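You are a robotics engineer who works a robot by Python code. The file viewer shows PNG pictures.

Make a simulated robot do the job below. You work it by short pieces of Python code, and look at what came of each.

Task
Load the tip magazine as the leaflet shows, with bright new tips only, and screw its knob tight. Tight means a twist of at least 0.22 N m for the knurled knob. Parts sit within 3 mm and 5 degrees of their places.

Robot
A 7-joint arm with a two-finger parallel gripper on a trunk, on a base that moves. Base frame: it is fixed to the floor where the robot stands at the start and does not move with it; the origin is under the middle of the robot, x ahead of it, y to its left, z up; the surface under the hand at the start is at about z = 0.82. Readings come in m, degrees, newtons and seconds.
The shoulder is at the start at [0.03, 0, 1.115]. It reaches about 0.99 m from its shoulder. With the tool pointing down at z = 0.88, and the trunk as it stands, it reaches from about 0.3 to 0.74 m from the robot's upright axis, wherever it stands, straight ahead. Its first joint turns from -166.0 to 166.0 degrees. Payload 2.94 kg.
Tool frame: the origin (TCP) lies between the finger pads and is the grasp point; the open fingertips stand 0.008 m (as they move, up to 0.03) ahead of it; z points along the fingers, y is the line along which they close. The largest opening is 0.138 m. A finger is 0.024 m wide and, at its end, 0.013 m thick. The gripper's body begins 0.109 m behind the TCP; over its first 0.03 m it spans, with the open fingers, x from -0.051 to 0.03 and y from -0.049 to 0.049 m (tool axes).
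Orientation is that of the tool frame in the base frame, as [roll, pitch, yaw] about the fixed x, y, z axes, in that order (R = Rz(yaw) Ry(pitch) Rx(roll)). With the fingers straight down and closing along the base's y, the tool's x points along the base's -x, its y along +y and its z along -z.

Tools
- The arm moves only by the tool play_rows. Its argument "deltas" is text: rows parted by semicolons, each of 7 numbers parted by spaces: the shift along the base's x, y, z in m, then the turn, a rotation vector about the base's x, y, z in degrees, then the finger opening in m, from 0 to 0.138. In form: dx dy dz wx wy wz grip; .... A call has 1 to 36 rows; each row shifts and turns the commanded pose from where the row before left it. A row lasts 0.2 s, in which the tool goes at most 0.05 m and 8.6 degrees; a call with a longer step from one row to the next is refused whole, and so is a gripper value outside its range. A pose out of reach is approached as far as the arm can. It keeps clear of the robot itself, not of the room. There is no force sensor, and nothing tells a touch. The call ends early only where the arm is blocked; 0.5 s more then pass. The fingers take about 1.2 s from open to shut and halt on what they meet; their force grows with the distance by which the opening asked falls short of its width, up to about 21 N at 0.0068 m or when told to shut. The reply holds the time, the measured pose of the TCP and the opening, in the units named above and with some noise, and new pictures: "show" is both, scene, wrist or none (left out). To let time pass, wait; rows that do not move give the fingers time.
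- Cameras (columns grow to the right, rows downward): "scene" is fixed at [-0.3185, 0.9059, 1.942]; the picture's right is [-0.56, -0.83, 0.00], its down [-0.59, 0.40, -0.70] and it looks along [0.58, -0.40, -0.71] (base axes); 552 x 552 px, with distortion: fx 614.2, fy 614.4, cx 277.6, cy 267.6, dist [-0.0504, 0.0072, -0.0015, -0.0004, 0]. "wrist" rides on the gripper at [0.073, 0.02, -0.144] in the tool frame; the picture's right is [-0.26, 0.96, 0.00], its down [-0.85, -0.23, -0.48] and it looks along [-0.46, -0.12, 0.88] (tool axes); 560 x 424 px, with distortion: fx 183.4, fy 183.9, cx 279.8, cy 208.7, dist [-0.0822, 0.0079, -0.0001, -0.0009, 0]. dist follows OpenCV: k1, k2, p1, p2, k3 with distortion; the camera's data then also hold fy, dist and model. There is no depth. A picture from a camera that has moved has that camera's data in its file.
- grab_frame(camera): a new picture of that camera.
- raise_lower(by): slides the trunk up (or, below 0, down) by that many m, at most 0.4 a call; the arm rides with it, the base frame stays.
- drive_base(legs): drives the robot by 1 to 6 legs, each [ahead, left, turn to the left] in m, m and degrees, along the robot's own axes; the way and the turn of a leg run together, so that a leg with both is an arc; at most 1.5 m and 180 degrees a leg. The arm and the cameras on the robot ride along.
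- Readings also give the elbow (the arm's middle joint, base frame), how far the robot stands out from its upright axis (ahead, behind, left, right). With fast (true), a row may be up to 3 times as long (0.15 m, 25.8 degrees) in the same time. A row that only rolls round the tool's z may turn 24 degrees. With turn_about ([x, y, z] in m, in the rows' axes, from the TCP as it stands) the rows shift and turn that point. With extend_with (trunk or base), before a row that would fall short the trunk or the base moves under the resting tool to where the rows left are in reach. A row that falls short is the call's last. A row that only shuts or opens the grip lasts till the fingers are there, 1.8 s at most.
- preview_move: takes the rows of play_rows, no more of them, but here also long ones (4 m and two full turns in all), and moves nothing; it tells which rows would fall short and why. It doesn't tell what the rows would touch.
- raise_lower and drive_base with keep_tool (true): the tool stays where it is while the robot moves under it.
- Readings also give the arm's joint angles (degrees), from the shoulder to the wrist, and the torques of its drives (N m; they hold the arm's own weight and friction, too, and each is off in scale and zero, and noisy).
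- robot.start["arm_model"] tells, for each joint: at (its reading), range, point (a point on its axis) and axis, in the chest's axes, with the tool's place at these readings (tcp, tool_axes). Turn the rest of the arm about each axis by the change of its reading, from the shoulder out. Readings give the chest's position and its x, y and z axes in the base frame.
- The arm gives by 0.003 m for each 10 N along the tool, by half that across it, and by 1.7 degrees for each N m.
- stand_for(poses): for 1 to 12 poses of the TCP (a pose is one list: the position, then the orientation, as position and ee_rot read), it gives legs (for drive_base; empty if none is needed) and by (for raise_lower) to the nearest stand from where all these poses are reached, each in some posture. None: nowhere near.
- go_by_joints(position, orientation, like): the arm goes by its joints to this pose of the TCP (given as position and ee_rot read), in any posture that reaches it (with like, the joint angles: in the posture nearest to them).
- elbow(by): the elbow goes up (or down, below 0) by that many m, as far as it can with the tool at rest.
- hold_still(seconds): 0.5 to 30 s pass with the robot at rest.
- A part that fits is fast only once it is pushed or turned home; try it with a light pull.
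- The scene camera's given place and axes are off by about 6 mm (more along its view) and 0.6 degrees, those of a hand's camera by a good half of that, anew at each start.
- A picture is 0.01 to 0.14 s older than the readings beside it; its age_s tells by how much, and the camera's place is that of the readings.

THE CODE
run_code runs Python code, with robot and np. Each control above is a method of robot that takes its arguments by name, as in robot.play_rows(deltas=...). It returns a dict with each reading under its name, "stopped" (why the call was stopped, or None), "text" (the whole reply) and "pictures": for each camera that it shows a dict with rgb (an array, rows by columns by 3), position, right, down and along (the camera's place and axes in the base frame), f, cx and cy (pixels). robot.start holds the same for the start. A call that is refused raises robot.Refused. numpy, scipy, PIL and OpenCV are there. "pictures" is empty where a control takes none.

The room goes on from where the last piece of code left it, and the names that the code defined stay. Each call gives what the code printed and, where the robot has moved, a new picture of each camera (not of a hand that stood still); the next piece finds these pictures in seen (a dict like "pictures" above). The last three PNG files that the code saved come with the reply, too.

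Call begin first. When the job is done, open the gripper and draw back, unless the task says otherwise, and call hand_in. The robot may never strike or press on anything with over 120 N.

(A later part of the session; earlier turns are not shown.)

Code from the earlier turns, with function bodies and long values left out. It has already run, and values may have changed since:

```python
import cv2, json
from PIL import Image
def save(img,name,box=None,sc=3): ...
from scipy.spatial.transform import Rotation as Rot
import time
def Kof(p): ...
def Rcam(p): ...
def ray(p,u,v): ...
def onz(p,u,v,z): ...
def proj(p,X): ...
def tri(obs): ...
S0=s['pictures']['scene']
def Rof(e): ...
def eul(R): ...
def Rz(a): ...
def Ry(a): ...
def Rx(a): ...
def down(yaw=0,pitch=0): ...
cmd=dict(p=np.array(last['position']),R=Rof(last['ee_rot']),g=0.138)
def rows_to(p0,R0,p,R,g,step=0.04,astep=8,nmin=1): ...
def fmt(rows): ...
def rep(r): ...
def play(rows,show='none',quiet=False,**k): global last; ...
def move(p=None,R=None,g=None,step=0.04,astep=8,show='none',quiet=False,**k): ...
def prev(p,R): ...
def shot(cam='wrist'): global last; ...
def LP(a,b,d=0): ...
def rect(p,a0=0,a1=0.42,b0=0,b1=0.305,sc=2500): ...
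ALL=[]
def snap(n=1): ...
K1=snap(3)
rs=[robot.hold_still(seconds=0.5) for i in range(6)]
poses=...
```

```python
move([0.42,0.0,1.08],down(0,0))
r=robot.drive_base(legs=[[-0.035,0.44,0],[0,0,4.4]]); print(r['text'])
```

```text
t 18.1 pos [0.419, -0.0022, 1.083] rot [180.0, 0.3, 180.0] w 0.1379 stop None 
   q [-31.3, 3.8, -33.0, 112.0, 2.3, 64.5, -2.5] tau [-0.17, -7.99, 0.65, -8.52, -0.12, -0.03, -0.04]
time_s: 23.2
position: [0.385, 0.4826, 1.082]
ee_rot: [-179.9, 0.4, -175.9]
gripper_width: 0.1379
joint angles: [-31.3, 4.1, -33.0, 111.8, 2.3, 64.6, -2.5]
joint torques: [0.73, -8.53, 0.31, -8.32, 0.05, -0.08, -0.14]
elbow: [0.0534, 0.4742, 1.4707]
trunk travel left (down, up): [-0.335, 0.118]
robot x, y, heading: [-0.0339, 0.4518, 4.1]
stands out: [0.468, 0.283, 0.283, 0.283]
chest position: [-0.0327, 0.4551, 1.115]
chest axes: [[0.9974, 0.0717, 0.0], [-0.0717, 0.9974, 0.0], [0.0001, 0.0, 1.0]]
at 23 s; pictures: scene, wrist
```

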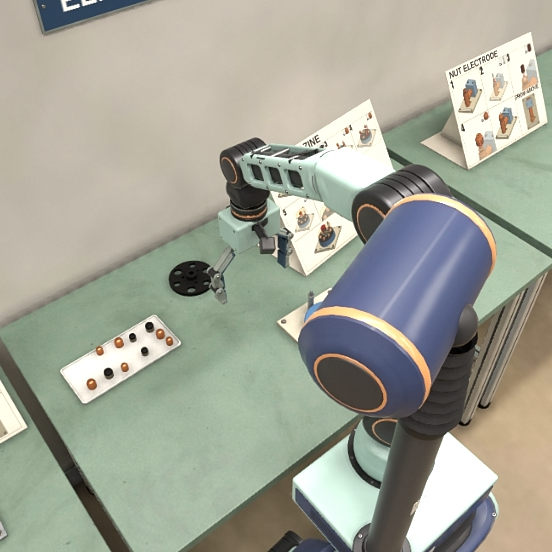

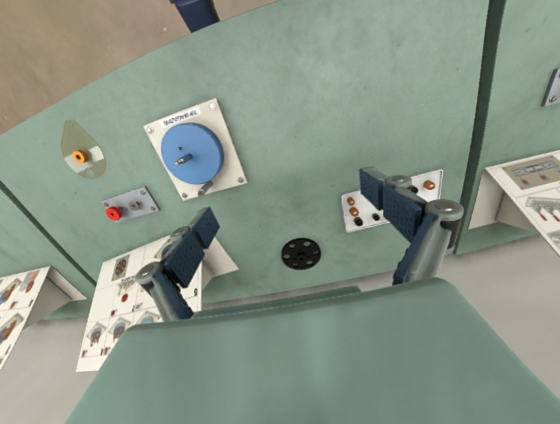

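```python
tips_px=dict(L1=(259,720),S1=(299,554),L2=(395,512),S2=(424,635),L3=(601,469),S3=(647,506),w1=(343,666),w2=(463,487),w3=(523,557),w4=(548,435))
for k,(u,v) in tips_px.items():
    X=onz(S0,40+(u+.5)/5-.5,240+(v+.5)/5-.5,0.835); print(k,X,np.hypot(X[0]-0.0,X[1]-0.34))
r=robot.drive_base(legs=[[0.02,-0.118,0]]); print(r['text'])
last=r; cmd['p']=np.array(r['position']); cmd['R']=Rof(r['ee_rot'])
```

```text
L1 [0.5237 0.8152 0.835 ] 0.7071992382563091
S1 [0.5975 0.7655 0.835 ] 0.7335021039584054
L2 [0.5952 0.7196 0.835 ] 0.7059669890665037
S2 [0.5249 0.7373 0.835 ] 0.6583343382542038
L3 [0.5649 0.6304 0.835 ] 0.6352122679889771
S3 [0.5338 0.6228 0.835 ] 0.6040928285668605
w1 [0.5296 0.7737 0.835 ] 0.6845012839052979
w2 [0.5911 0.6877 0.835 ] 0.6857279007461942
w3 [0.5393 0.6824 0.835 ] 0.6387775673709628
w4 [0.5969 0.6417 0.835 ] 0.6688666968269587
time_s: 25.0
position: [0.4136, 0.3682, 1.0831]
ee_rot: [-179.9, 0.1, -175.8]
gripper_width: 0.1379
joint angles: [-31.3, 4.1, -33.0, 111.8, 2.4, 64.6, -2.6]
joint torques: [-0.22, -8.59, 0.52, -8.21, -0.12, -0.17, -0.05]
elbow: [0.0809, 0.3573, 1.4729]
trunk travel left (down, up): [-0.335, 0.118]
robot x, y, heading: [-0.0045, 0.3357, 4.4]
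stands out: [0.468, 0.283, 0.283, 0.283]
chest position: [-0.0038, 0.3386, 1.1151]
chest axes: [[0.9972, 0.0751, 0.0001], [-0.0751, 0.9972, -0.0001], [-0.0002, 0.0001, 1.0]]
at 25 s; pictures: scene, wrist
```

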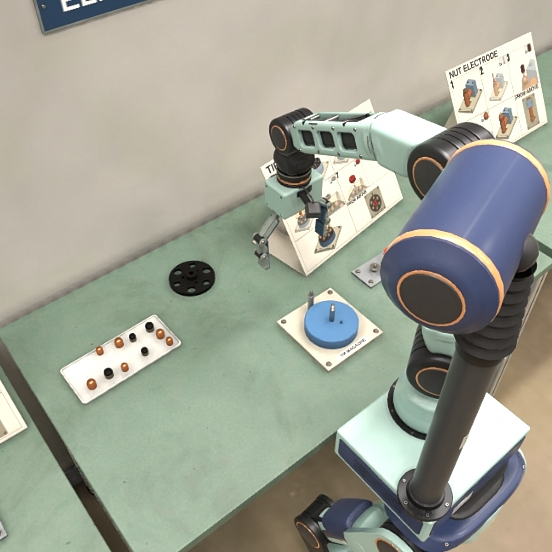

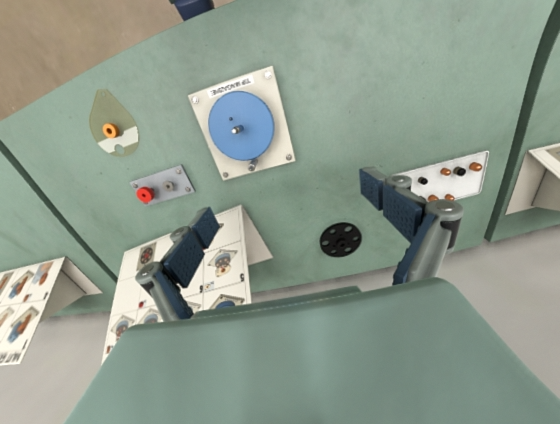

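```python
for P in ([0.595,0.77,0.84],[0.595,0.77,0.92],[0.683,0.482,0.835],[0.683,0.482,0.92],[0.44,0.04,0.85],[0.30,0.01,0.84]):
    print(P); prev(P,down(10))
r=robot.elbow(by=0.05); print(r['text'])
cmd['p']=np.array(r['position']); cmd['R']=Rof(r['ee_rot'])
move([0.38,0.29,0.98],down(0))
for i in range(4):
    r=play([[0,0,0,0,0,0,0.138]])
```

```text
[0.595, 0.77, 0.84]
every row is in reach
[0.595, 0.77, 0.92]
every row is in reach
[0.683, 0.482, 0.835]
every row is in reach
[0.683, 0.482, 0.92]
every row is in reach
[0.44, 0.04, 0.85]
every row is in reach
[0.3, 0.01, 0.84]
every row is in reach
time_s: 25.4
position: [0.4137, 0.368, 1.083]
ee_rot: [-179.9, 0.1, -175.8]
gripper_width: 0.1379
joint angles: [-31.3, 4.1, -33.0, 111.8, 2.3, 64.6, -2.6]
joint torques: [0.32, -8.37, 0.39, -8.33, -0.03, -0.12, -0.11]
elbow: [0.0835, 0.3568, 1.4727]
out of reach, approached as far as the arm can: row 1
trunk travel left (down, up): [-0.335, 0.118]
robot x, y, heading: [-0.0045, 0.3354, 4.4]
stands out: [0.468, 0.283, 0.283, 0.283]
chest position: [-0.0037, 0.3383, 1.1151]
chest axes: [[0.9972, 0.0751, 0.0], [-0.0751, 0.9972, 0.0], [0.0, 0.0, 1.0]]
t 26.8 pos [0.3756, 0.2878, 0.9791] rot [-179.9, 0.2, -179.8] w 0.1379 stop None 
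   q [-22.0, 8.6, -36.9, 127.0, 7.1, 46.1, -15.5] tau [-0.21, -8.69, 0.16, -7.45, -0.11, -0.08, -0.04]
t 27.1 pos [0.3758, 0.288, 0.9793] rot [-179.9, 0.2, -179.8] w 0.1379 stop None 
   q [-22.1, 8.6, -36.9, 126.9, 7.1, 46.2, -15.4] tau [-0.07, -8.33, 0.09, -7.29, -0.11, -0.09, -0.03]
t 27.4 pos [0.3759, 0.2881, 0.9794] rot [-179.9, 0.2, -179.8] w 0.1379 stop None 
   q [-22.1, 8.6, -36.9, 126.9, 7.1, 46.2, -15.4] tau [0.37, -8.09, 0.01, -7.17, -0.06, -0.1, -0.08]
t 27.7 pos [0.3759, 0.288, 0.9794] rot [-179.9, 0.2, -179.8] w 0.1379 stop None 
   q [-22.1, 8.6, -36.9, 126.9, 7.1, 46.2, -15.3] tau [0.2, -8.12, 0.06, -7.1, -0.03, -0.12, -0.08]
t 28.0 pos [0.3759, 0.288, 0.9794] rot [-179.9, 0.2, -179.8] w 0.1379 stop None 
   q [-22.1, 8.6, -36.9, 126.9, 7.1, 46.2, -15.3] tau [0.38, -8.11, 0.0, -7.09, -0.05, -0.12, -0.08]
at 28 s; pictures: scene, wrist
```

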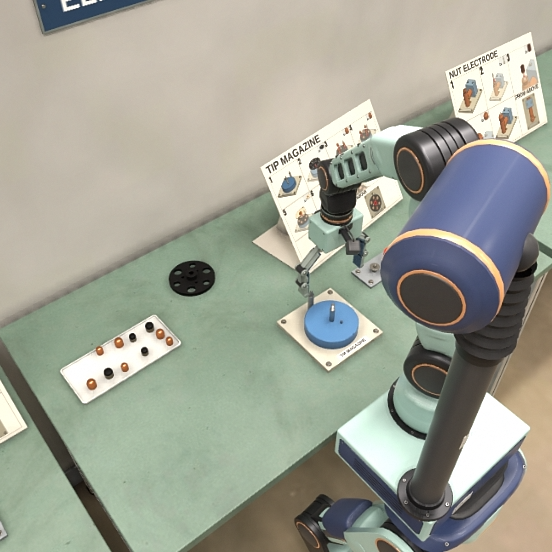

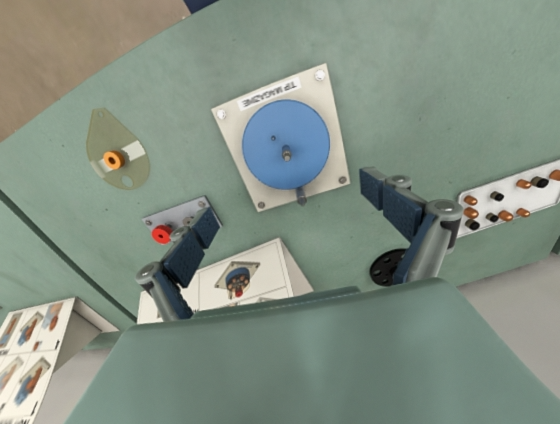

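```python
def cur(): return np.array(last['position']),Rof(last['ee_rot'])
def sync():
    cmd['p'],cmd['R']=cur()
def hold(t=0.5):
    global last
    last=robot.hold_still(seconds=t); return last
def goto(p=None,R=None,g=None,step=0.04,astep=8,tol=0.00025,atol=0.2,it=4,quiet=False,verbose=False):
    p=cmd['p'].copy() if p is None else np.array(p,float); R=cmd['R'].copy() if R is None else R; g=cmd['g'] if g is None else g
    for i in range(it+1):
        p0,R0=cur()
        e=np.linalg.norm(p-p0); ea=np.linalg.norm(Rot.from_matrix(R@R0.T).as_rotvec(degrees=True))
        if verbose: print('  err',(p-p0)*1000,ea)
        if i>0 and (e<tol and ea<atol or i==it): break
        if i>0 and e>0.012: print('large error',p-p0); break
        play(rows_to(p0,R0,p,R,g,step,astep)+[[0,0,0,0,0,0,g]],quiet=True)
    cmd['p']=p;cmd['R']=R
    if not quiet: rep(last)
def snap(n=1):
    r=hold(0.5)
    p=shot()
    if n>1:
        acc=p['rgb'].astype(float)
        for i in range(n-1): acc+=shot()['rgb']
        p['rgb']=np.clip(acc/n+0.5,0,255).astype(np.uint8)
    p['tcp']=np.array(r['position']);p['rot']=np.array(r['ee_rot']);p['w']=r['gripper_width'];p['q']=r['joint angles']
    ALL.append(p); return p
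CAL=[]
goto([0.37,0.285,0.945],down(0),verbose=True); CAL.append(snap(3))
goto([0.37,0.285,0.945],down(-60),verbose=True); CAL.append(snap(3))
save(CAL[0]['rgb'],'a.png',(180,30,400,250),4);save(CAL[1]['rgb'],'b.png',(180,30,400,250),4)
```

```text
err [ -5.9  -3.  -34.4] 0.29988352056498496
  err [-0.2  3.1  1.9] 0.46937593768599517
  err [-1.  -1.5  0.7] 0.41205623051211876
  err [-3.6 -0.2 -0.6] 0.5101068618507402
  err [ 1.5 -1.9 -1.2] 0.4999996344585131
t 30.3 pos [0.3685, 0.2869, 0.9462] rot [-179.6, 0.0, -179.7] w 0.1379 stop None 
   q [-20.5, 11.8, -36.0, 130.2, 9.9, 40.6, -18.4] tau [-0.16, -8.82, -0.51, -6.31, -0.13, -0.21, -0.06]
  err [ 1.3 -1.5 -1. ] 60.201628655100905
  err [-0.6 -0.4  0.2] 0.14142134726244224
  err [-1.2  0.5  0.7] 0.10000000000000081
  err [ 2.4 -1.  -0.4] 0.1999999999999946
  err [-0.1 -0.2  0.5] 0.36055500081779773
t 34.6 pos [0.3701, 0.2852, 0.9445] rot [-179.7, 0.2, 120.0] w 0.1379 stop None 
   q [-30.6, 14.5, -47.8, 129.8, 15.7, 41.5, 36.2] tau [-0.15, -8.15, -0.61, -6.6, -0.13, -0.06, -0.03]
at 35 s; pictures: scene, wrist, a.png, b.png
```

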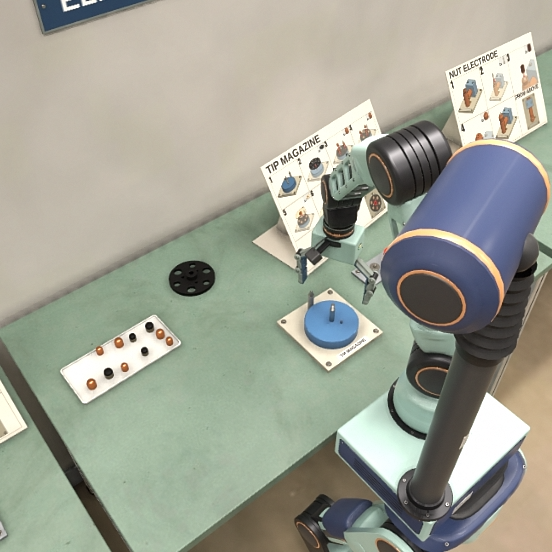

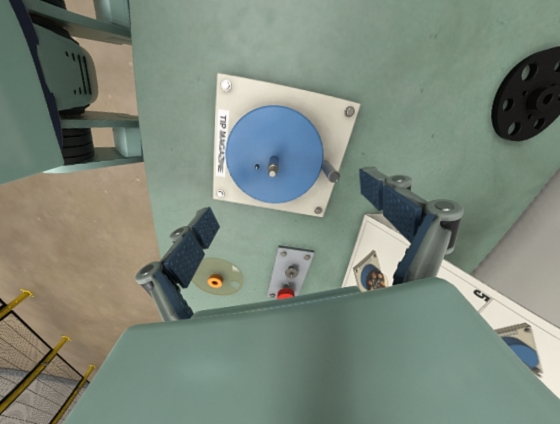

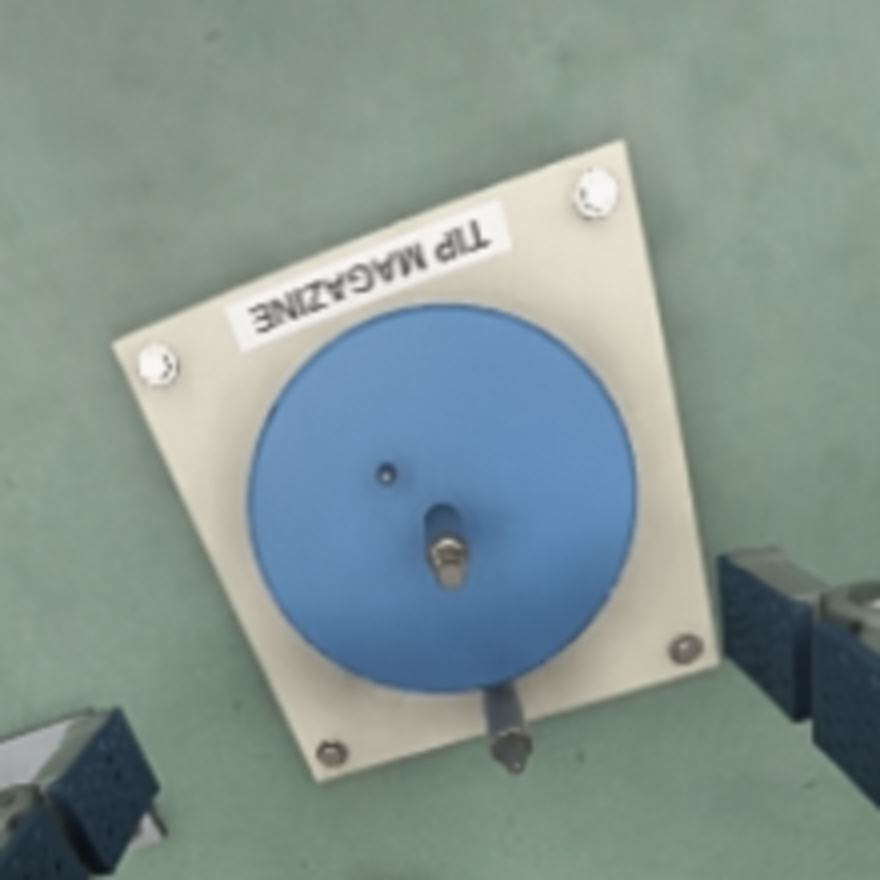

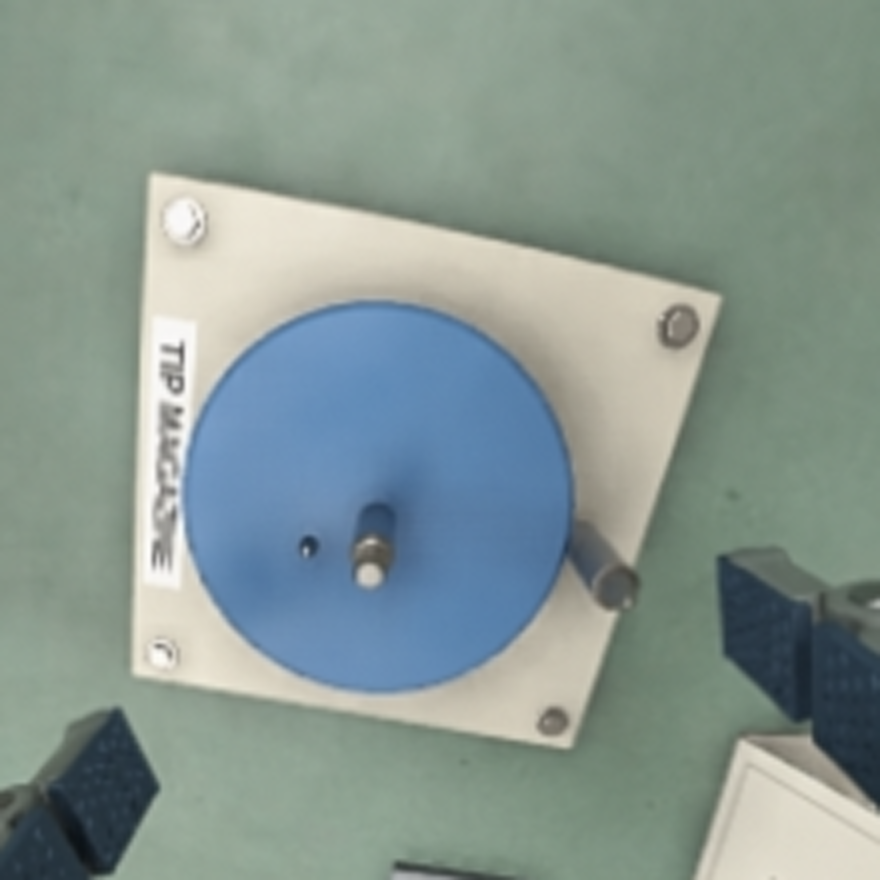

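```python
def test(ax,steps,nz=1):
    p0=np.array(last['position'])
    c=0
    for d in steps:
        v=[0,0,0,0,0,0,cmd['g']]; v[ax]=d/1000; c+=d
        r=play([v]+[[0,0,0,0,0,0,cmd['g']]]*nz,quiet=True); a=np.array(r['position'])
        r=hold(0.5)
        print(ax,c,(a-p0)*1000,(np.array(r['position'])-p0)*1000,r['ee_rot'],r['joint angles'])
test(0,[1,1,1,1,1,-1,-1,-1,-1,-1])
test(1,[1,1,1,1,1,-1,-1,-1,-1,-1])
```

```text
0 1 [0.9 0.  0.6] [ 0.9 -0.1  0.6] [-179.7, 0.3, 120.0] [-30.5, 14.7, -47.7, 129.6, 15.8, 41.6, 36.1]
0 2 [ 2.4 -0.8  1.5] [ 2.5 -0.8  1.5] [-179.7, 0.3, 120.0] [-30.2, 14.9, -47.6, 129.3, 16.0, 41.7, 35.8]
0 3 [ 4.  -0.7  0.6] [ 4.  -0.8  0.6] [-179.7, 0.3, 120.0] [-30.1, 15.1, -47.5, 129.1, 16.2, 41.8, 35.8]
0 4 [6.6 0.1 1.2] [6.5 0.  1.1] [-179.7, 0.3, 120.0] [-30.0, 15.4, -47.3, 128.8, 16.4, 41.9, 35.6]
0 5 [ 6.5 -0.1  1.2] [ 6.5 -0.1  1.2] [-179.7, 0.3, 120.0] [-30.0, 15.4, -47.3, 128.8, 16.4, 41.9, 35.6]
0 4 [6.5 0.  1.2] [6.5 0.  1.2] [-179.7, 0.3, 120.0] [-30.0, 15.4, -47.3, 128.8, 16.4, 41.9, 35.6]
0 3 [ 4.2 -2.   2.4] [ 4.4 -1.8  2.2] [-179.7, 0.3, 120.0] [-30.1, 15.0, -47.5, 129.0, 16.0, 42.0, 35.9]
0 2 [ 4.6 -1.9  1.3] [ 4.6 -2.   1.3] [-179.7, 0.3, 120.0] [-30.2, 14.9, -47.5, 129.1, 15.9, 41.9, 35.9]
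0 1 [ 2.7 -1.   1.8] [ 2.7 -1.   1.8] [-179.7, 0.3, 120.0] [-30.3, 14.8, -47.6, 129.3, 15.8, 41.8, 36.1]
0 0 [ 2.5 -1.5  1.5] [ 2.4 -1.5  1.4] [-179.7, 0.3, 120.0] [-30.5, 14.6, -47.6, 129.4, 15.7, 41.7, 36.3]
1 1 [0. 0. 0.] [0. 0. 0.] [-179.7, 0.3, 120.0] [-30.5, 14.6, -47.6, 129.4, 15.7, 41.7, 36.2]
1 2 [-1.1  2.5 -0.8] [-1.1  2.4 -0.9] [-179.7, 0.3, 120.0] [-30.7, 14.5, -47.6, 129.5, 15.6, 41.7, 36.5]
1 3 [-1.3  3.3 -0.7] [-1.5  3.4 -0.8] [-179.7, 0.3, 120.0] [-30.8, 14.5, -47.6, 129.7, 15.6, 41.5, 36.6]
1 4 [-0.4  4.5 -0.3] [-0.4  4.4 -0.3] [-179.7, 0.3, 120.0] [-30.8, 14.6, -47.5, 129.7, 15.7, 41.5, 36.7]
1 5 [-0.3  5.2 -0.8] [-0.3  5.2 -0.8] [-179.7, 0.3, 120.0] [-30.9, 14.6, -47.5, 129.7, 15.6, 41.5, 36.8]
1 4 [-0.3  5.4 -2.1] [-0.5  5.4 -2.1] [-179.7, 0.3, 120.0] [-30.8, 14.7, -47.4, 129.7, 15.8, 41.3, 36.7]
1 3 [-0.7  3.5 -1.5] [-0.6  3.6 -1.6] [-179.7, 0.3, 120.0] [-30.8, 14.5, -47.5, 129.8, 15.6, 41.5, 36.7]
1 2 [-1.5  3.  -0.9] [-1.5  3.  -0.9] [-179.7, 0.3, 120.0] [-30.7, 14.5, -47.5, 129.7, 15.6, 41.5, 36.6]
1 1 [-2.5  2.4  0.3] [-2.4  2.5  0.1] [-179.7, 0.3, 120.0] [-30.7, 14.3, -47.7, 129.8, 15.4, 41.6, 36.6]
1 0 [-0.1 -0.2 -0.4] [-0.1 -0.1 -0.4] [-179.7, 0.3, 120.0] [-30.3, 14.6, -47.6, 129.5, 15.6, 41.7, 36.2]
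at 56 s; pictures: scene, wrist
```

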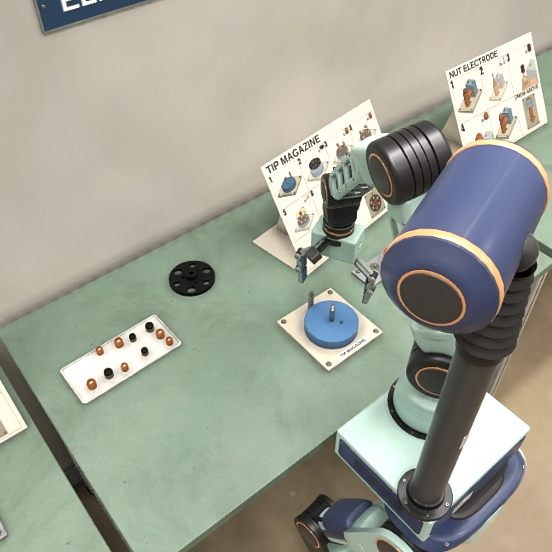

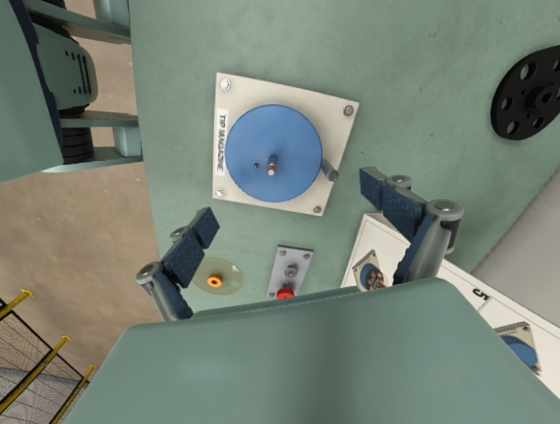

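```python
from scipy.optimize import least_squares
from scipy.ndimage import map_coordinates, gaussian_filter
def sample(img,uv):
    return np.stack([map_coordinates(img[...,c].astype(float),[uv[...,1],uv[...,0]],order=1,mode='nearest') for c in range(img.shape[2])],-1) if img.ndim==3 else map_coordinates(img.astype(float),[uv[...,1],uv[...,0]],order=1,mode='nearest')
def edges(im,uv,nrm,rng=3,sign=0,minstr=3,sig=0.5):
    # im scalar image; returns subpixel edge pts along normals
    t=np.arange(-rng-1,rng+1.01,0.1)
    P=uv[:,None,:]+t[None,:,None]*nrm[:,None,:]
    v=map_coordinates(im,[P[...,1],P[...,0]],order=3,mode='nearest')
    from scipy.ndimage import gaussian_filter1d
    g=gaussian_filter1d(v,sig*10,axis=1,order=1,mode='nearest')*10
    g=np.abs(g) if sign==0 else g*sign
    gi=g[:,10:-10]; k=gi.argmax(1); st=gi.max(1)
    ok=(st>minstr)&(k>0)&(k<gi.shape[1]-1)
    k=k+10; i=np.arange(len(k)); a,b,c=g[i,k-1],g[i,k],g[i,k+1]
    tt=t[k]+0.1*0.5*(a-c)/np.where(np.abs(a-2*b+c)>1e-9,a-2*b+c,1)
    return uv+tt[:,None]*nrm,ok,st
def circ(c,r,n=72,a0=0,a1=360):
    a=np.radians(np.linspace(a0,a1,n,endpoint=False)); return np.array(c)+r*np.stack([np.cos(a),np.sin(a),0*a],1)
def blue_c(p):
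    im=p['rgb'].astype(float); b=(im[...,2]-im[...,0])/(im.sum(2)+1)
    m=(b>0.08).astype(np.uint8); n,lab,st,ce=cv2.connectedComponentsWithStats(m); 
    k=1+np.argmax(st[1:,4]); cs,_=cv2.findContours((lab==k).astype(np.uint8),cv2.RETR_EXTERNAL,cv2.CHAIN_APPROX_NONE)
    c=max(cs,key=len)[:,0].astype(float); nr=c-c.mean(0); nr/=np.linalg.norm(nr,axis=1)[:,None]
    e,ok,_=edges(im[...,0],c,nr,2,1,8)
    return cv2.fitEllipse(e[ok].astype(np.float32))
def test2(ax,steps):
    out=[];c=0
    for d in steps:
        v=[0,0,0,0,0,0,cmd['g']]; v[ax]=d/1000; c+=d
        r=play([v]+[[0,0,0,0,0,0,cmd['g']]],quiet=True); p=snap(1)
        el=blue_c(p); pp=dict(p)
        X=onz(p,el[0][0],el[0][1],0.853)
        out.append((c,p['tcp'],X,el))
    for c,t,X,el in out:
        print(c,'reading',(t-out[0][1])*1000,'disc',(X-out[0][2])[:2]*1000,'true move est',((t-out[0][1])-(X-out[0][2]))[:2]*1000,np.round(el[1],2))
test2(0,[0,1,1,1,1,1,-1,-1,-1,-1,-1])
test2(1,[0,1,1,1,-1,-1,-1])
```

```text
0 reading [0. 0. 0.] disc [0. 0.] true move est [0. 0.] [97.41 99.14]
1 reading [ 0.2 -0.3 -0.5] disc [ 0.1961 -0.0597] true move est [ 0.0039 -0.2403] [97.52 99.39]
2 reading [3.3 1.  0.8] disc [1.0832 1.1244] true move est [ 2.2168 -0.1244] [97.22 99.58]
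3 reading [3.3 1.  0.8] disc [0.891  1.1554] true move est [ 2.409  -0.1554] [97.24 99.2 ]
4 reading [3.3 0.7 0.7] disc [0.555 2.118] true move est [ 2.745 -1.418] [97.12 99.36]
5 reading [3.3 1.9 0.5] disc [-0.0007  0.9042] true move est [3.3007 0.9958] [97.24 99.62]
4 reading [3.4 1.2 1.2] disc [ 0.7657 -1.4228] true move est [2.6343 2.6228] [96.83 99.04]
3 reading [2.  1.5 1.7] disc [ 1.1091 -0.83  ] true move est [0.8909 2.33  ] [96.82 98.78]
2 reading [1.9 2.5 0.2] disc [0.91   0.3253] true move est [0.99   2.1747] [97.09 98.96]
1 reading [-1.4  1.2  0.1] disc [ 0.8384 -0.3953] true move est [-2.2384  1.5953] [97.01 99.28]
0 reading [-2.4  1.4  0. ] disc [0.5407 0.9889] true move est [-2.9407  0.4111] [97.23 98.53]
0 reading [0. 0. 0.] disc [0. 0.] true move est [0. 0.] [97.25 98.53]
1 reading [1.6 1.1 1.2] disc [ 0.1823 -0.0954] true move est [1.4177 1.1954] [96.82 98.69]
2 reading [ 1.7  1.6 -0.7] disc [ 0.6175 -1.3928] true move est [1.0825 2.9928] [96.89 98.97]
3 reading [ 1.8  2.5 -0.4] disc [-0.1474 -0.7839] true move est [1.9474 3.2839] [96.7  98.62]
2 reading [ 0.6  2.8 -0.8] disc [ 0.041  -0.6922] true move est [0.559  3.4922] [96.6  98.15]
1 reading [0.8 2.5 0.4] disc [-0.6977 -1.2225] true move est [1.4977 3.7225] [96.81 98.31]
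0 reading [ 1.1  0.9 -0.4] disc [ 0.8299 -0.5757] true move est [0.2701 1.4757] [97.04 99.6 ]
at 75 s; pictures: scene, wrist
```

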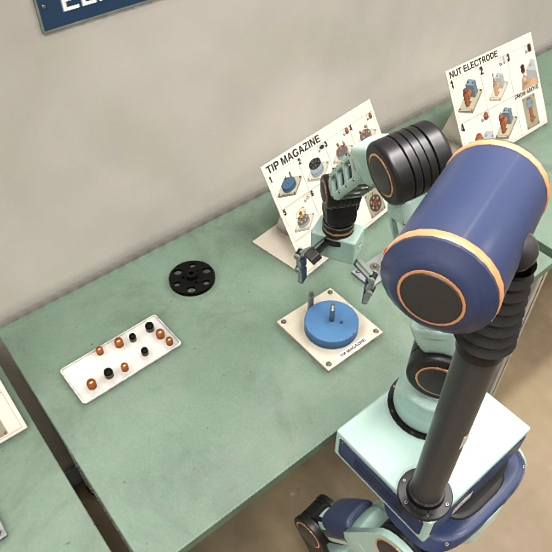

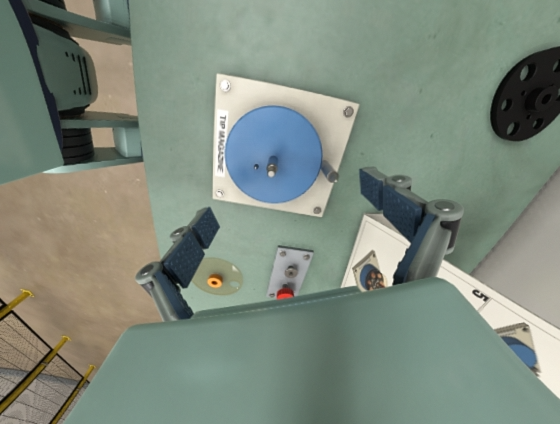

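```python
AM=robot.start['arm_model']
def fk(q,chest=None,cax=None):
    T=np.eye(4)
    for i in range(7):
        Rm=Rot.from_rotvec(np.array(AM['axis'][i])/np.linalg.norm(AM['axis'][i])*(q[i]-AM['at'][i]),degrees=True).as_matrix(); pt=np.array(AM['point'][i])
        Ti=np.eye(4);Ti[:3,:3]=Rm;Ti[:3,3]=pt-Rm@pt;T=T@Ti
    p=T[:3,:3]@np.array(AM['tcp'])+T[:3,3]; R=T[:3,:3]@np.array(AM['tool_axes']).T
    C=np.array(last['chest axes']).T if cax is None else np.array(cax).T
    c=np.array(last['chest position']) if chest is None else np.array(chest)
    return c+C@p,C@R
seq=ALL[-18:]; p0=seq[0]; cs=[0,1,2,3,4,5,4,3,2,1,0,0,1,2,3,2,1,0]
el0=blue_c(p0); X0=onz(p0,*el0[0],0.853)
for c,p in zip(cs,seq):
    el=blue_c(p); X=onz(p0,*el[0],0.853)
    print(c,'img',-(X-X0)[:2]*1000,'read',(p['tcp']-p0['tcp'])*1000,'cam',(p['position']-p0['position'])*1000,'fk',(fk(p['q'])[0]-fk(p0['q'])[0])*1000,p['rot'])
```

```text
0 img [-0. -0.] read [0. 0. 0.] cam [0. 0. 0.] fk [0. 0. 0.] [-179.7    0.3  120. ]
1 img [ 0.8052 -0.5835] read [ 0.2 -0.3 -0.5] cam [ 0.7 -0.7 -0.1] fk [ 1.0875 -0.4594  0.318 ] [-179.7    0.3  120. ]
2 img [2.7008 0.5419] read [3.3 1.  0.8] cam [ 3.4  1.3 -0.8] fk [2.901  0.1472 0.1759] [-179.7    0.2  120.1]
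3 img [2.9007 0.5115] read [3.3 1.  0.8] cam [ 3.4  1.3 -0.8] fk [2.901  0.1472 0.1759] [-179.7    0.2  120.1]
4 img [4.2507 0.785 ] read [3.3 0.7 0.7] cam [4.7 2.5 0.5] fk [ 4.0194  1.0779 -0.075 ] [-179.7    0.2  120.1]
5 img [5.0277 0.1945] read [3.3 1.9 0.5] cam [5.1 0.6 0. ] fk [5.1529 0.5858 0.343 ] [-179.7    0.2  120.1]
4 img [3.954  0.4123] read [3.4 1.2 1.2] cam [ 5.1 -1.   0.6] fk [3.8095 0.3282 1.0471] [-179.7    0.2  120.1]
3 img [2.9273 0.7713] read [2.  1.5 1.7] cam [3.8 0.6 2. ] fk [2.7909 0.6983 1.0724] [-179.7    0.2  120.1]
2 img [2.0374 0.7797] read [1.9 2.5 0.2] cam [2.6 0.9 0.5] fk [1.4482 0.7122 0.2017] [-179.7    0.2  120.1]
1 img [-0.0469  0.9315] read [-1.4  1.2  0.1] cam [ 0.6 -0.1 -0.8] fk [0.2626 1.1247 0.3371] [-179.7    0.2  120.1]
0 img [-1.139   0.6438] read [-2.4  1.4  0. ] cam [-0.6  1.4 -0.6] fk [-1.6967  0.9648  0.0229] [-179.7    0.2  120.1]
0 img [-1.1674  0.6346] read [-2.4  1.4  0. ] cam [-0.6  1.4 -0.6] fk [-0.8062  0.8595  0.457 ] [-179.7    0.2  120.1]
1 img [-1.1393  1.1233] read [-0.8  2.5  1.2] cam [-0.4  1.9 -0.1] fk [-1.0311  1.5267  0.8974] [-179.7    0.2  120.1]
2 img [-0.6013  2.143 ] read [-0.7  3.  -0.7] cam [0.7 1.7 0.8] fk [-0.6978  2.5538 -0.1951] [-179.7    0.2  120.1]
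3 img [0.067  3.0349] read [-0.6  3.9 -0.4] cam [ 0.6  2.9 -0.5] fk [ 0.0437  2.8861 -0.2024] [-179.7    0.2  120.1]
2 img [-0.6505  3.6182] read [-1.8  4.2 -0.8] cam [-0.3  3.6 -0.3] fk [-1.094   3.3786 -0.6262] [-179.7    0.2  120.1]
1 img [-0.5404  2.806 ] read [-1.6  3.9  0.4] cam [-0.5  2.2 -0.9] fk [-0.294   2.6779 -0.193 ] [-179.7    0.2  120.1]
0 img [-0.6454  1.4101] read [-1.3  2.3 -0.4] cam [0.7 1.7 0.5] fk [-0.1428  1.6819 -0.2024] [-179.7    0.2  120.1]
at 75 s; pictures: none, as the robot has not moved
```

```python
sync()
def snap(n=1):
    r=hold(0.5)
    p=shot()
    if n>1:
        acc=p['rgb'].astype(float)
        for i in range(n-1): acc+=shot()['rgb']
        p['rgb']=np.clip(acc/n+0.5,0,255).astype(np.uint8)
    p['tcp']=np.array(r['position']);p['rot']=np.array(r['ee_rot']);p['w']=r['gripper_width'];p['q']=r['joint angles']
    p['fk']=fk(p['q'],r['chest position'],r['chest axes']); p['tau']=r['joint torques']
    ALL.append(p); return p
def roll(a,g=None,st=20,quiet=True):
    g=cmd['g'] if g is None else g
    n=int(np.ceil(abs(a)/st)); ax=-cmd['R'][:,2]
    return play([[0,0,0]+list(ax*a/n)+[g]]*n,quiet=quiet)
move([0.37,0.285,0.96],down(-60),quiet=True)
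roll(-60); CAL.append(snap(2)); rep(last)
roll(-45); CAL.append(snap(2)); rep(last)
roll(135); move([0.40,0.27,1.02],down(-30),quiet=True); CAL.append(snap(2)); rep(last)
roll(80); move([0.37,0.30,0.95],down(50),quiet=True); CAL.append(snap(2)); rep(last)
roll(50); CAL.append(snap(2)); rep(last)
roll(35); CAL.append(snap(2)); rep(last)
roll(-135); move([0.40,0.29,0.96],down(0,25),quiet=True); CAL.append(snap(2)); rep(last)
move([0.37,0.29,0.96],Rx(22)@down(0),quiet=True); CAL.append(snap(2)); rep(last)
move([0.37,0.27,0.96],Rx(-22)@down(0),quiet=True); CAL.append(snap(2)); rep(last)
move([0.36,0.28,0.96],down(0,-15),quiet=True); CAL.append(snap(2)); rep(last)
move([0.36,0.25,1.0],down(0),quiet=True); CAL.append(snap(2)); rep(last)
def mosaic(ims,nc):
    ims=list(ims)
    while len(ims)%nc: ims.append(np.zeros_like(ims[0]))
    return np.vstack([np.hstack(ims[i:i+nc]) for i in range(0,len(ims),nc)])
Image.fromarray(mosaic([p['rgb'][:280,130:430] for p in CAL],5)).save('a.png')
```

```text
t 77.1 pos [0.3707, 0.2829, 0.9607] rot [179.9, 0.0, 60.2] w 0.1379 stop None 
   q [-42.7, 15.7, -62.1, 129.1, 19.8, 45.0, 91.4] tau [0.34, -6.9, -1.1, -6.7, -0.07, -0.15, -0.13]
t 78.7 pos [0.3677, 0.2826, 0.9603] rot [-179.9, 0.0, 15.1] w 0.1379 stop None 
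   q [-50.8, 22.4, -73.4, 129.2, 29.5, 48.0, 127.2] tau [0.38, -6.85, -1.95, -6.72, -0.09, -0.15, -0.12]
t 81.8 pos [0.3987, 0.2675, 1.0194] rot [-179.9, -0.3, 150.1] w 0.1379 stop None 
   q [-24.4, 9.3, -42.9, 118.9, 7.5, 54.7, 11.6] tau [0.14, -8.56, -0.1, -7.61, -0.05, -0.14, -0.06]
t 84.6 pos [0.3678, 0.2996, 0.951] rot [-180.0, 0.0, -129.9] w 0.1379 stop None 
   q [-20.5, 10.6, -33.7, 130.2, 8.9, 41.3, -65.2] tau [0.39, -8.61, 0.04, -6.85, -0.02, -0.05, -0.1]
t 86.0 pos [0.3703, 0.2996, 0.9509] rot [179.8, -0.1, -80.0] w 0.1379 stop None 
   q [-12.4, 10.0, -25.1, 129.9, 6.4, 41.2, -112.8] tau [0.04, -9.03, 0.16, -6.62, -0.06, -0.13, -0.04]
t 87.4 pos [0.3705, 0.2985, 0.9518] rot [179.9, 0.0, -44.9] w 0.1379 stop None 
   q [-7.3, 9.8, -19.6, 129.8, 4.8, 41.2, -146.5] tau [0.07, -9.51, 0.34, -6.72, -0.04, -0.16, -0.04]
t 91.0 pos [0.4007, 0.2876, 0.9601] rot [-179.9, 24.7, -180.0] w 0.1379 stop None 
   q [-24.1, 0.1, -39.5, 144.7, 22.9, 11.8, -32.5] tau [0.16, -4.71, 0.84, -7.13, -0.01, -0.63, -0.05]
t 92.9 pos [0.3696, 0.2886, 0.9613] rot [158.1, -0.1, 179.8] w 0.1379 stop None 
   q [-11.1, 18.9, -44.5, 124.9, 38.1, 59.5, -53.7] tau [0.04, -10.41, -0.87, -5.99, 0.24, 0.32, -0.06]
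t 95.0 pos [0.369, 0.2678, 0.9615] rot [-157.9, -0.2, 179.8] w 0.1379 stop None 
   q [-55.0, 18.8, -60.2, 130.7, -9.0, 40.4, 7.6] tau [0.56, -6.96, -1.29, -6.39, -0.38, -0.02, -0.14]
t 96.7 pos [0.3613, 0.2784, 0.9612] rot [179.9, -15.4, 179.8] w 0.1379 stop None 
   q [-26.0, 23.4, -45.8, 118.0, 14.4, 61.3, -23.9] tau [-0.02, -11.08, -1.51, -6.19, -0.23, 0.25, -0.04]
t 98.0 pos [0.36, 0.2509, 1.0022] rot [179.7, -0.1, 179.7] w 0.1379 stop None 
   q [-30.0, 5.4, -51.6, 126.6, 5.7, 50.3, -20.6] tau [0.31, -5.27, 0.27, -7.62, -0.03, -0.04, -0.08]
at 98 s; pictures: scene, wrist, a.png
```

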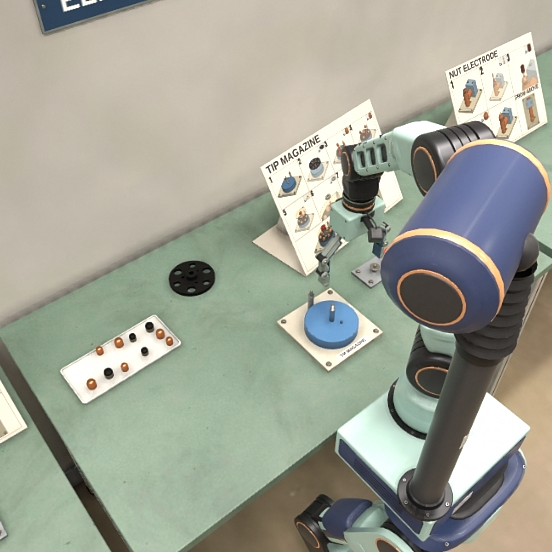

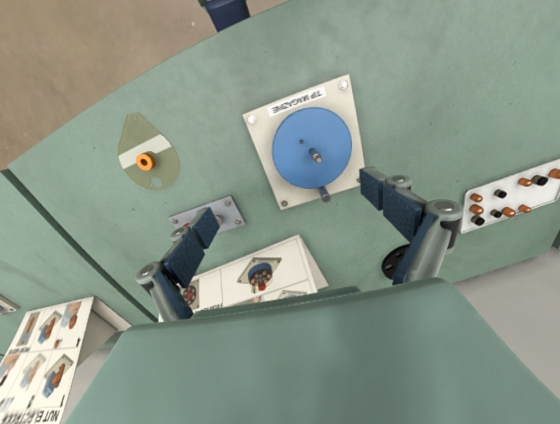

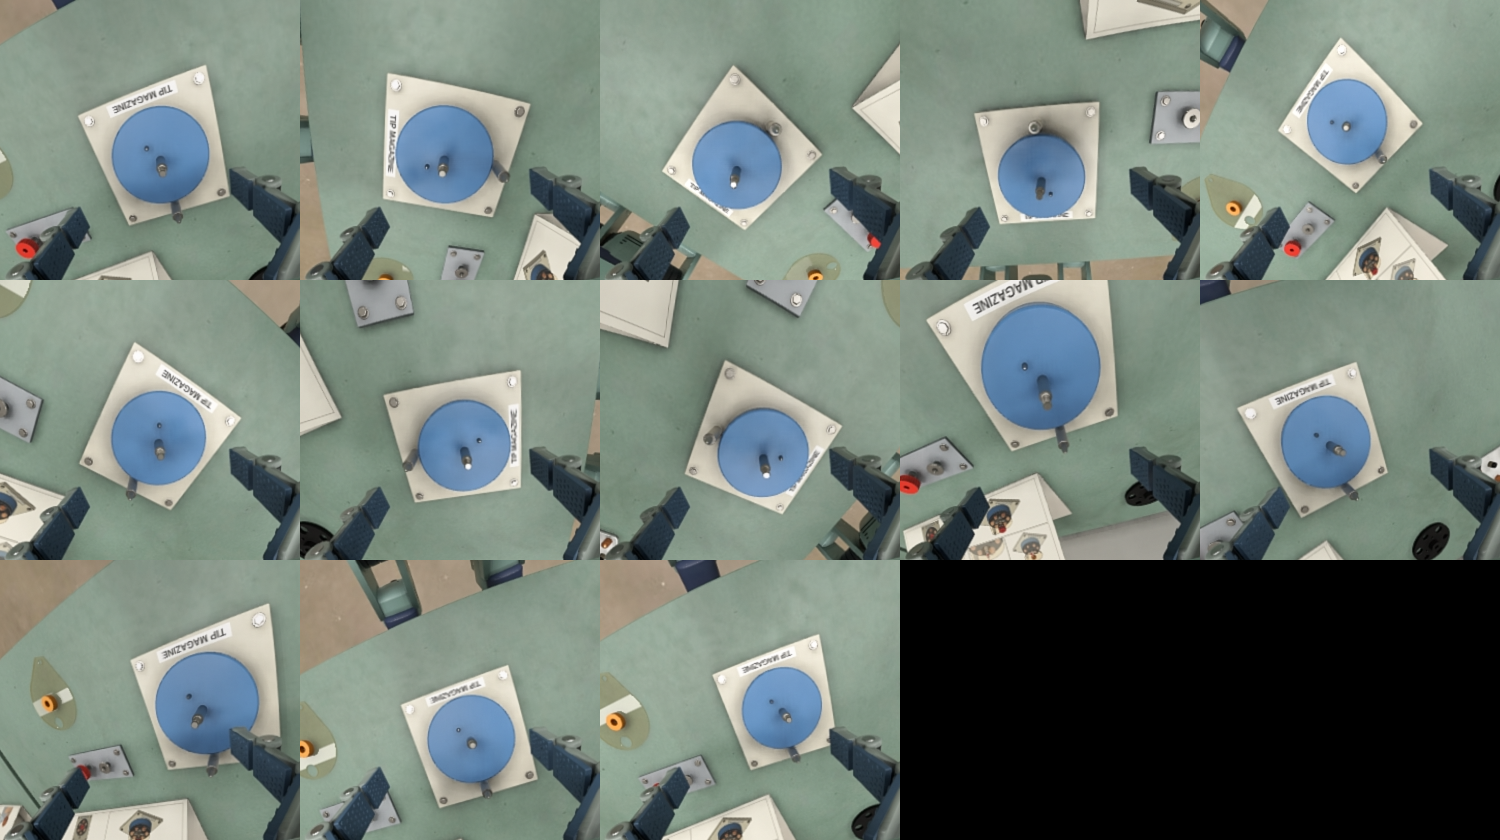

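```python
Rs=[Rof(p['rot']).T@Rcam(p) for p in ALL]; ts=[Rof(p['rot']).T@(p['position']-p['tcp']) for p in ALL]
RC0=Rot.from_matrix(np.array(Rs)).mean().as_matrix(); TC0=np.mean(ts[4:],0)
print(RC0,TC0,np.std(ts,0)); print(np.std([Rot.from_matrix(RC0.T@r).as_rotvec(degrees=True) for r in Rs],0))
for p in CAL:
    if 'fk' not in p: p['fk']=fk(p['q'])
    print((p['fk'][0]-p['tcp'])*1000, (p['position']-Rof(p['rot'])@TC0-p['tcp'])*1000, Rot.from_matrix(p['fk'][1]@Rof(p['rot']).T).as_rotvec(degrees=True))
def zz(u,v,box,sc): return (box[0]+(u+.5)/sc-.5, box[1]+(v+.5)/sc-.5)
B=(180,30)
for a,b in [((111,344),(133,673)),((624,140),(151,173)),((721,664),(721,295)),((317,783),(572,748)),((452,574),(370,576)),((386,474),(308,547)),((516,768),(628,602))]:
    print(tri([(CAL[0],*zz(*a,B,4)),(CAL[1],*zz(*b,B,4))]))
```

```text
[[-0.2628 -0.8484 -0.4595]
 [ 0.9648 -0.231  -0.1254]
 [ 0.0003 -0.4763  0.8793]] [ 0.0725  0.0195 -0.1449] [0.0009 0.0008 0.0008]
[0.0638 0.0783 0.0805]
[-0.2035 -0.5831  1.0246] [ 0.5889 -0.0689  0.3543] [-0.142  -0.0495 -0.045 ]
[-0.3166 -0.4089  1.5112] [ 0.8606 -0.251   0.8264] [0.0064 0.064  0.0055]
[-0.8809  0.936   0.4627] [-1.4269 -0.1169 -0.093 ] [ 0.0278 -0.0631 -0.0273]
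[ 1.5487  1.3672 -0.5889] [1.6834 0.7019 0.9751] [-0.0759 -0.0913 -0.0343]
[ 0.9239  0.3485 -1.2917] [ 1.3145 -0.3797 -0.2023] [-0.2129 -0.0629  0.1138]
[ 0.7387  1.4165 -0.5532] [-0.0462  0.0819  0.1409] [-0.0013  0.0036 -0.0487]
[-0.2133  0.2966 -0.1861] [-1.7246  0.1203 -0.6526] [ 0.115  -0.1847 -0.0804]
[-0.3364  1.074  -1.5493] [ 0.2596 -0.8044 -0.993 ] [-0.0256  0.084   0.0491]
[-1.9109  1.7033  1.5869] [-0.2425  0.6369  0.3084] [-0.0011 -0.0156 -0.039 ]
[-0.0667 -0.5638  0.69  ] [ 0.248  -1.024  -0.1089] [-0.0462  0.0331  0.1016]
[-0.4689  1.2042 -0.0697] [-0.5267  0.6726 -1.6281] [ 0.0328 -0.1364 -0.0851]
[-1.2309  0.5214  0.082 ] [-1.1762  0.6331 -0.3356] [-0.0689 -0.0735  0.1851]
[-0.8169 -1.0166 -0.0277] [ 0.5181  0.0705 -0.2856] [-0.1246 -0.0307  0.0757]
(array([0.2757, 0.2069, 0.8192]), [array([-0.4,  1. ]), array([-0.5, -0.8])])
(array([0.2641, 0.3821, 0.8246]), [array([-1.1,  1.8]), array([-1.2, -1.7])])
(array([0.4456, 0.3954, 0.8285]), [array([-0.7,  1.1]), array([-0.7, -1.5])])
(array([0.4622, 0.2209, 0.8212]), [array([-0.3,  0.7]), array([-0.4, -0.7])])
(array([0.3568, 0.3016, 0.9101]), [array([-1. ,  1.8]), array([-1.1, -1.8])])
(array([0.3372, 0.2881, 0.8559]), [array([-0.7,  1.3]), array([-0.8, -1.2])])
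(array([0.431 , 0.3069, 0.8909]), [array([-0.5,  1.2]), array([-0.7, -1.3])])
at 98 s; pictures: none, as the robot has not moved
```

```python
def fused(p):
    R1=Rof(p['rot']);R2=Rcam(p)@RC0.T;R3=p['fk'][1]
    R=Rot.from_matrix(np.array([R1,R2,R3])).mean().as_matrix()
    t=0.5*p['fk'][0]+0.25*p['tcp']+0.25*(p['position']-R@TC0)
    return t,R
HE=np.zeros(6)  # mm, deg (tool axes)
def mkcam(p,t,R,he=None):
    he=HE if he is None else he
    Rc=R@Rot.from_rotvec(he[3:6],degrees=True).as_matrix()@RC0
    c={k:p[k] for k in ('f','fy','cx','cy','dist','rgb')}
    c.update(position=t+R@(TC0+he[:3]/1000),right=Rc[:,0],down=Rc[:,1],along=Rc[:,2],T=t,R=R); return c
def cam(p,d=None,he=None):
    if 'fu' not in p: p['fu']=fused(p)
    t,R=p['fu']
    if d is None: d=p.get('d',np.zeros(6))
    return mkcam(p,t+d[:3]/1000,Rot.from_rotvec(d[3:6],degrees=True).as_matrix()@R,he)
def gray(p):
    return p['rgb'].astype(float)@[0.3,0.59,0.11]
def chan(p,w):
    return p['rgb'].astype(float)@np.array(w,float)
# magazine model: m=[cx,cy,yaw,xmin,xmax,halfy,zplate,r,ztop, yoff] mm
M=np.array([357,301,4.2,-87,97,87.5,826,60,852,0.])
def mag_pts(m):
    c=np.array([m[0],m[1],0]);R=Rz(m[2]);s=np.linspace(0.04,0.96,24)[:,None]
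    cs=np.array([[m[3],-m[5]+m[9],m[6]],[m[4],-m[5]+m[9],m[6]],[m[4],m[5]+m[9],m[6]],[m[3],m[5]+m[9],m[6]]])
    P=[];N=[]
    for i in range(4):
        a,b=cs[i],cs[(i+1)%4];P.append(a+s*(b-a));t=(b-a)/np.linalg.norm(b-a);N.append(np.tile([t[1],-t[0],0],(len(s),1)))
    C=circ([0,0,m[8]],m[7],72);P.append(C);n=C.copy();n[:,2]=0;N.append(n/m[7])
    P=np.vstack(P);N=np.vstack(N)
    return (P@R.T+c)/1000,N@R.T
def imnormal(c,P,N):
    T=np.cross([0,0,1.],N); a=proj(c,P);t=proj(c,P+1e-4*T)-a;t/=np.linalg.norm(t,axis=1)[:,None]
    n=np.stack([t[:,1],-t[:,0]],1); s=np.sign(((proj(c,P+1e-4*N)-a)*n).sum(1)); return a,n*s[:,None]
def mag_assoc(p,c,m,rng,blue=True):
    P,N=mag_pts(m);a,n=imnormal(c,P,N)
    red=chan(p,[0.6,0.3,0.1])
    e1,ok1,s1=edges(red,a[:96],n[:96],rng,-1,12); e2,ok2,s2=edges(red,a[96:],n[96:],rng,1,12)
    e=np.vstack([e1,e2]);ok=np.r_[ok1,ok2&blue]
    facing=((c['position']-P)*N).sum(1)>-0.002
    ok&=~facing
    ins=sample(p['rgb'],e-2.5*n);out=sample(p['rgb'],e+2.5*n)
    ok[:96]&=(ins[:96,0]>ins[:96,2]+3)&(out[:96,1]>out[:96,0]+8)&(out[:96,1]>out[:96,2]+2)
    ok[96:]&=(out[96:,0]>out[96:,2]-3)&(out[96:,0]>120)&(ins[96:,2]>ins[96:,0]+30)
    ok&=(a[:,0]>3)&(a[:,0]<556)&(a[:,1]>3)&(a[:,1]<300)
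    return e,n,ok
def BA(views,rng):
    global M,HE
    A=[mag_assoc(p,cam(p),M,rng) for p in views]
    def f(x):
        he=x[:6];m=x[6:16];P,_=mag_pts(m);r=[]
        for i,p in enumerate(views):
            d=x[16+6*i:22+6*i];e,n,ok=A[i]
            rr=((proj(cam(p,d,he),P[ok])-e[ok])*n[ok]).sum(1)/0.3
            r.append(np.sign(rr)*np.sqrt(2*(np.sqrt(1+rr*rr)-1)));r.append(d/np.array([.4,.4,.4,.06,.06,.06]))
        r.append(he/np.array([4,4,4,.5,.5,.5]))
        return np.concatenate(r)
    x0=np.r_[HE,M,np.concatenate([p.get('d',np.zeros(6)) for p in views])]
    o=least_squares(f,x0,max_nfev=8);HE=o.x[:6];M=o.x[6:16]
    for i,p in enumerate(views):p['d']=o.x[16+6*i:22+6*i]
    print('cost',o.cost,len(o.fun),'HE',HE,'M',M); return o
t0=time.time()
for rng in (7,4,2,1.5): o=BA(CAL,rng)
print(time.time()-t0,np.sqrt(np.diag(np.linalg.inv(o.jac.T@o.jac)))[:16])
for p in CAL: print(p['d'])
```

```text
cost 168.79651995103526 1948 HE [-0.8237 -3.0678 -0.0421  0.197  -0.0629 -0.0269] M [354.2804 299.1262   4.173  -85.1552  94.8494  85.0285 830.5498  62.2015 857.0049   0.0297]
cost 197.1146189741284 2019 HE [-0.7083 -3.0725  0.1541  0.2001 -0.0913 -0.0274] M [354.2302 299.1316   4.1723 -85.0311  94.8658  84.9742 830.5807  62.1679 857.2428   0.0056]
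cost 149.72884422807178 2013 HE [-0.7292 -3.0816  0.1268  0.199  -0.0883 -0.0307] M [354.2477 299.1319   4.1755 -85.042   94.834   84.9684 830.6262  62.1806 857.2032   0.0058]
cost 142.44545532314234 2016 HE [-0.7432 -3.0742  0.1108  0.1999 -0.085  -0.0299] M [354.2525 299.1332   4.1747 -85.0519  94.8316  84.9726 830.625   62.1855 857.1874   0.0057]
16.791097402572632 [0.3889 0.2833 0.7467 0.0404 0.0475 0.1299 0.1522 0.1505 0.1292 0.3889 0.4348 0.3883 0.9753 0.2836 0.8758 0.0325]
[-0.1114  0.163  -0.3849 -0.0039  0.0038  0.0288]
[-0.1542  0.3979 -0.3408  0.0114  0.016  -0.0081]
[-0.3542 -0.0045  0.1124 -0.0123 -0.0067 -0.0241]
[ 0.3608 -0.4872  0.1406 -0.0335 -0.0072 -0.029 ]
[-0.0013 -0.2362  0.2616 -0.0125  0.0025 -0.0259]
[ 0.2966 -0.1453  0.3943 -0.0006 -0.0038 -0.0249]
[-0.163  -0.0055  0.4314  0.0094 -0.0102  0.0385]
[ 0.1073  0.251   0.3288  0.0272 -0.0013  0.0157]
[-0.0112 -0.1085  0.2758  0.0125  0.01   -0.0068]
[ 0.0167  0.237   0.019   0.009  -0.013   0.0026]
[ 0.3441  0.1942 -0.1427  0.0183 -0.0028  0.0164]
[ 0.013  -0.1538 -0.4835 -0.0142  0.0078 -0.0088]
[-0.343  -0.1018 -0.612  -0.0123  0.0204  0.0322]
at 98 s; pictures: none, as the robot has not moved
```

```python
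def MP(x,y,z): return (Rz(M[2])@np.array([x,y,0.])+np.array([M[0],M[1],z]))/1000
def toM(X): 
    v=Rz(-M[2])@(np.array(X)*1000-np.array([M[0],M[1],0])); return v
def planeview(c,o,ex,ey,xr,yr,sc):
    # sample picture on plane o+x*ex+y*ey (mm), y up
    A,B_=np.meshgrid(np.arange(xr[0],xr[1],1/sc),np.arange(yr[1],yr[0],-1/sc))
    X=np.array(o)+(A.reshape(-1,1)*np.array(ex)+B_.reshape(-1,1)*np.array(ey))/1000
    uv=proj(c,X).astype(np.float32).reshape(A.shape+(2,))
    return cv2.remap(c['rgb'],uv[...,0],uv[...,1],cv2.INTER_CUBIC)
def sideview(c,xy,z0,z1,hw=15,sc=10,gam=1,ticks=5):
    d=np.array([xy[0]-c['position'][0],xy[1]-c['position'][1],0]);d/=np.linalg.norm(d);ex=np.cross(d,[0,0,1.])
    im=planeview(c,[xy[0],xy[1],0],ex,[0,0,1],(-hw,hw),(z0,z1),sc)
    im=(255*(im/255.)**gam).astype(np.uint8).copy()
    for z in range(int(np.ceil(z0/ticks)*ticks),int(z1),ticks):
        y=int(round((z1-z)*sc));cv2.line(im,(0,y),(12,y),(255,0,0),1);cv2.putText(im,str(z),(14,y+4),0,0.35,(255,0,0),1)
    for y in range(0,im.shape[0],12): im[y:y+2,int(hw*sc)]=(255,255,0)
    return im
def topview(c,X,hw=20,sc=10,gam=1,cross=True):
    # picture on horizontal plane through X; up=+x, left=+y
    im=planeview(c,X,[0,-1,0],[1,0,0],(-hw,hw),(-hw,hw),sc)
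    im=(255*(im/255.)**gam).astype(np.uint8).copy()
    if cross:
        k=int(hw*sc);im[k,::6]=(255,255,0);im[::6,k]=(255,255,0)
    return im
SC=dict(S0)
ims=[sideview(cam(CAL[i]),MP(0,0,0),850,925,12,9) for i in (0,1,3,5,8,10)]
Image.fromarray(mosaic(ims,6)).save('a.png')
ims=[sideview(cam(CAL[i]),MP(73,0,0),850,925,12,9) for i in (0,1,4,5,8,10)]
Image.fromarray(mosaic(ims,6)).save('b.png')
ims=[topview(cam(CAL[i]),MP(0,0,857.2),32,5) for i in (0,1,2,3,5,6,7,8)]
Image.fromarray(mosaic(ims,4)).save('c.png')
```

```text
at 98 s; pictures: a.png, b.png, c.png
```

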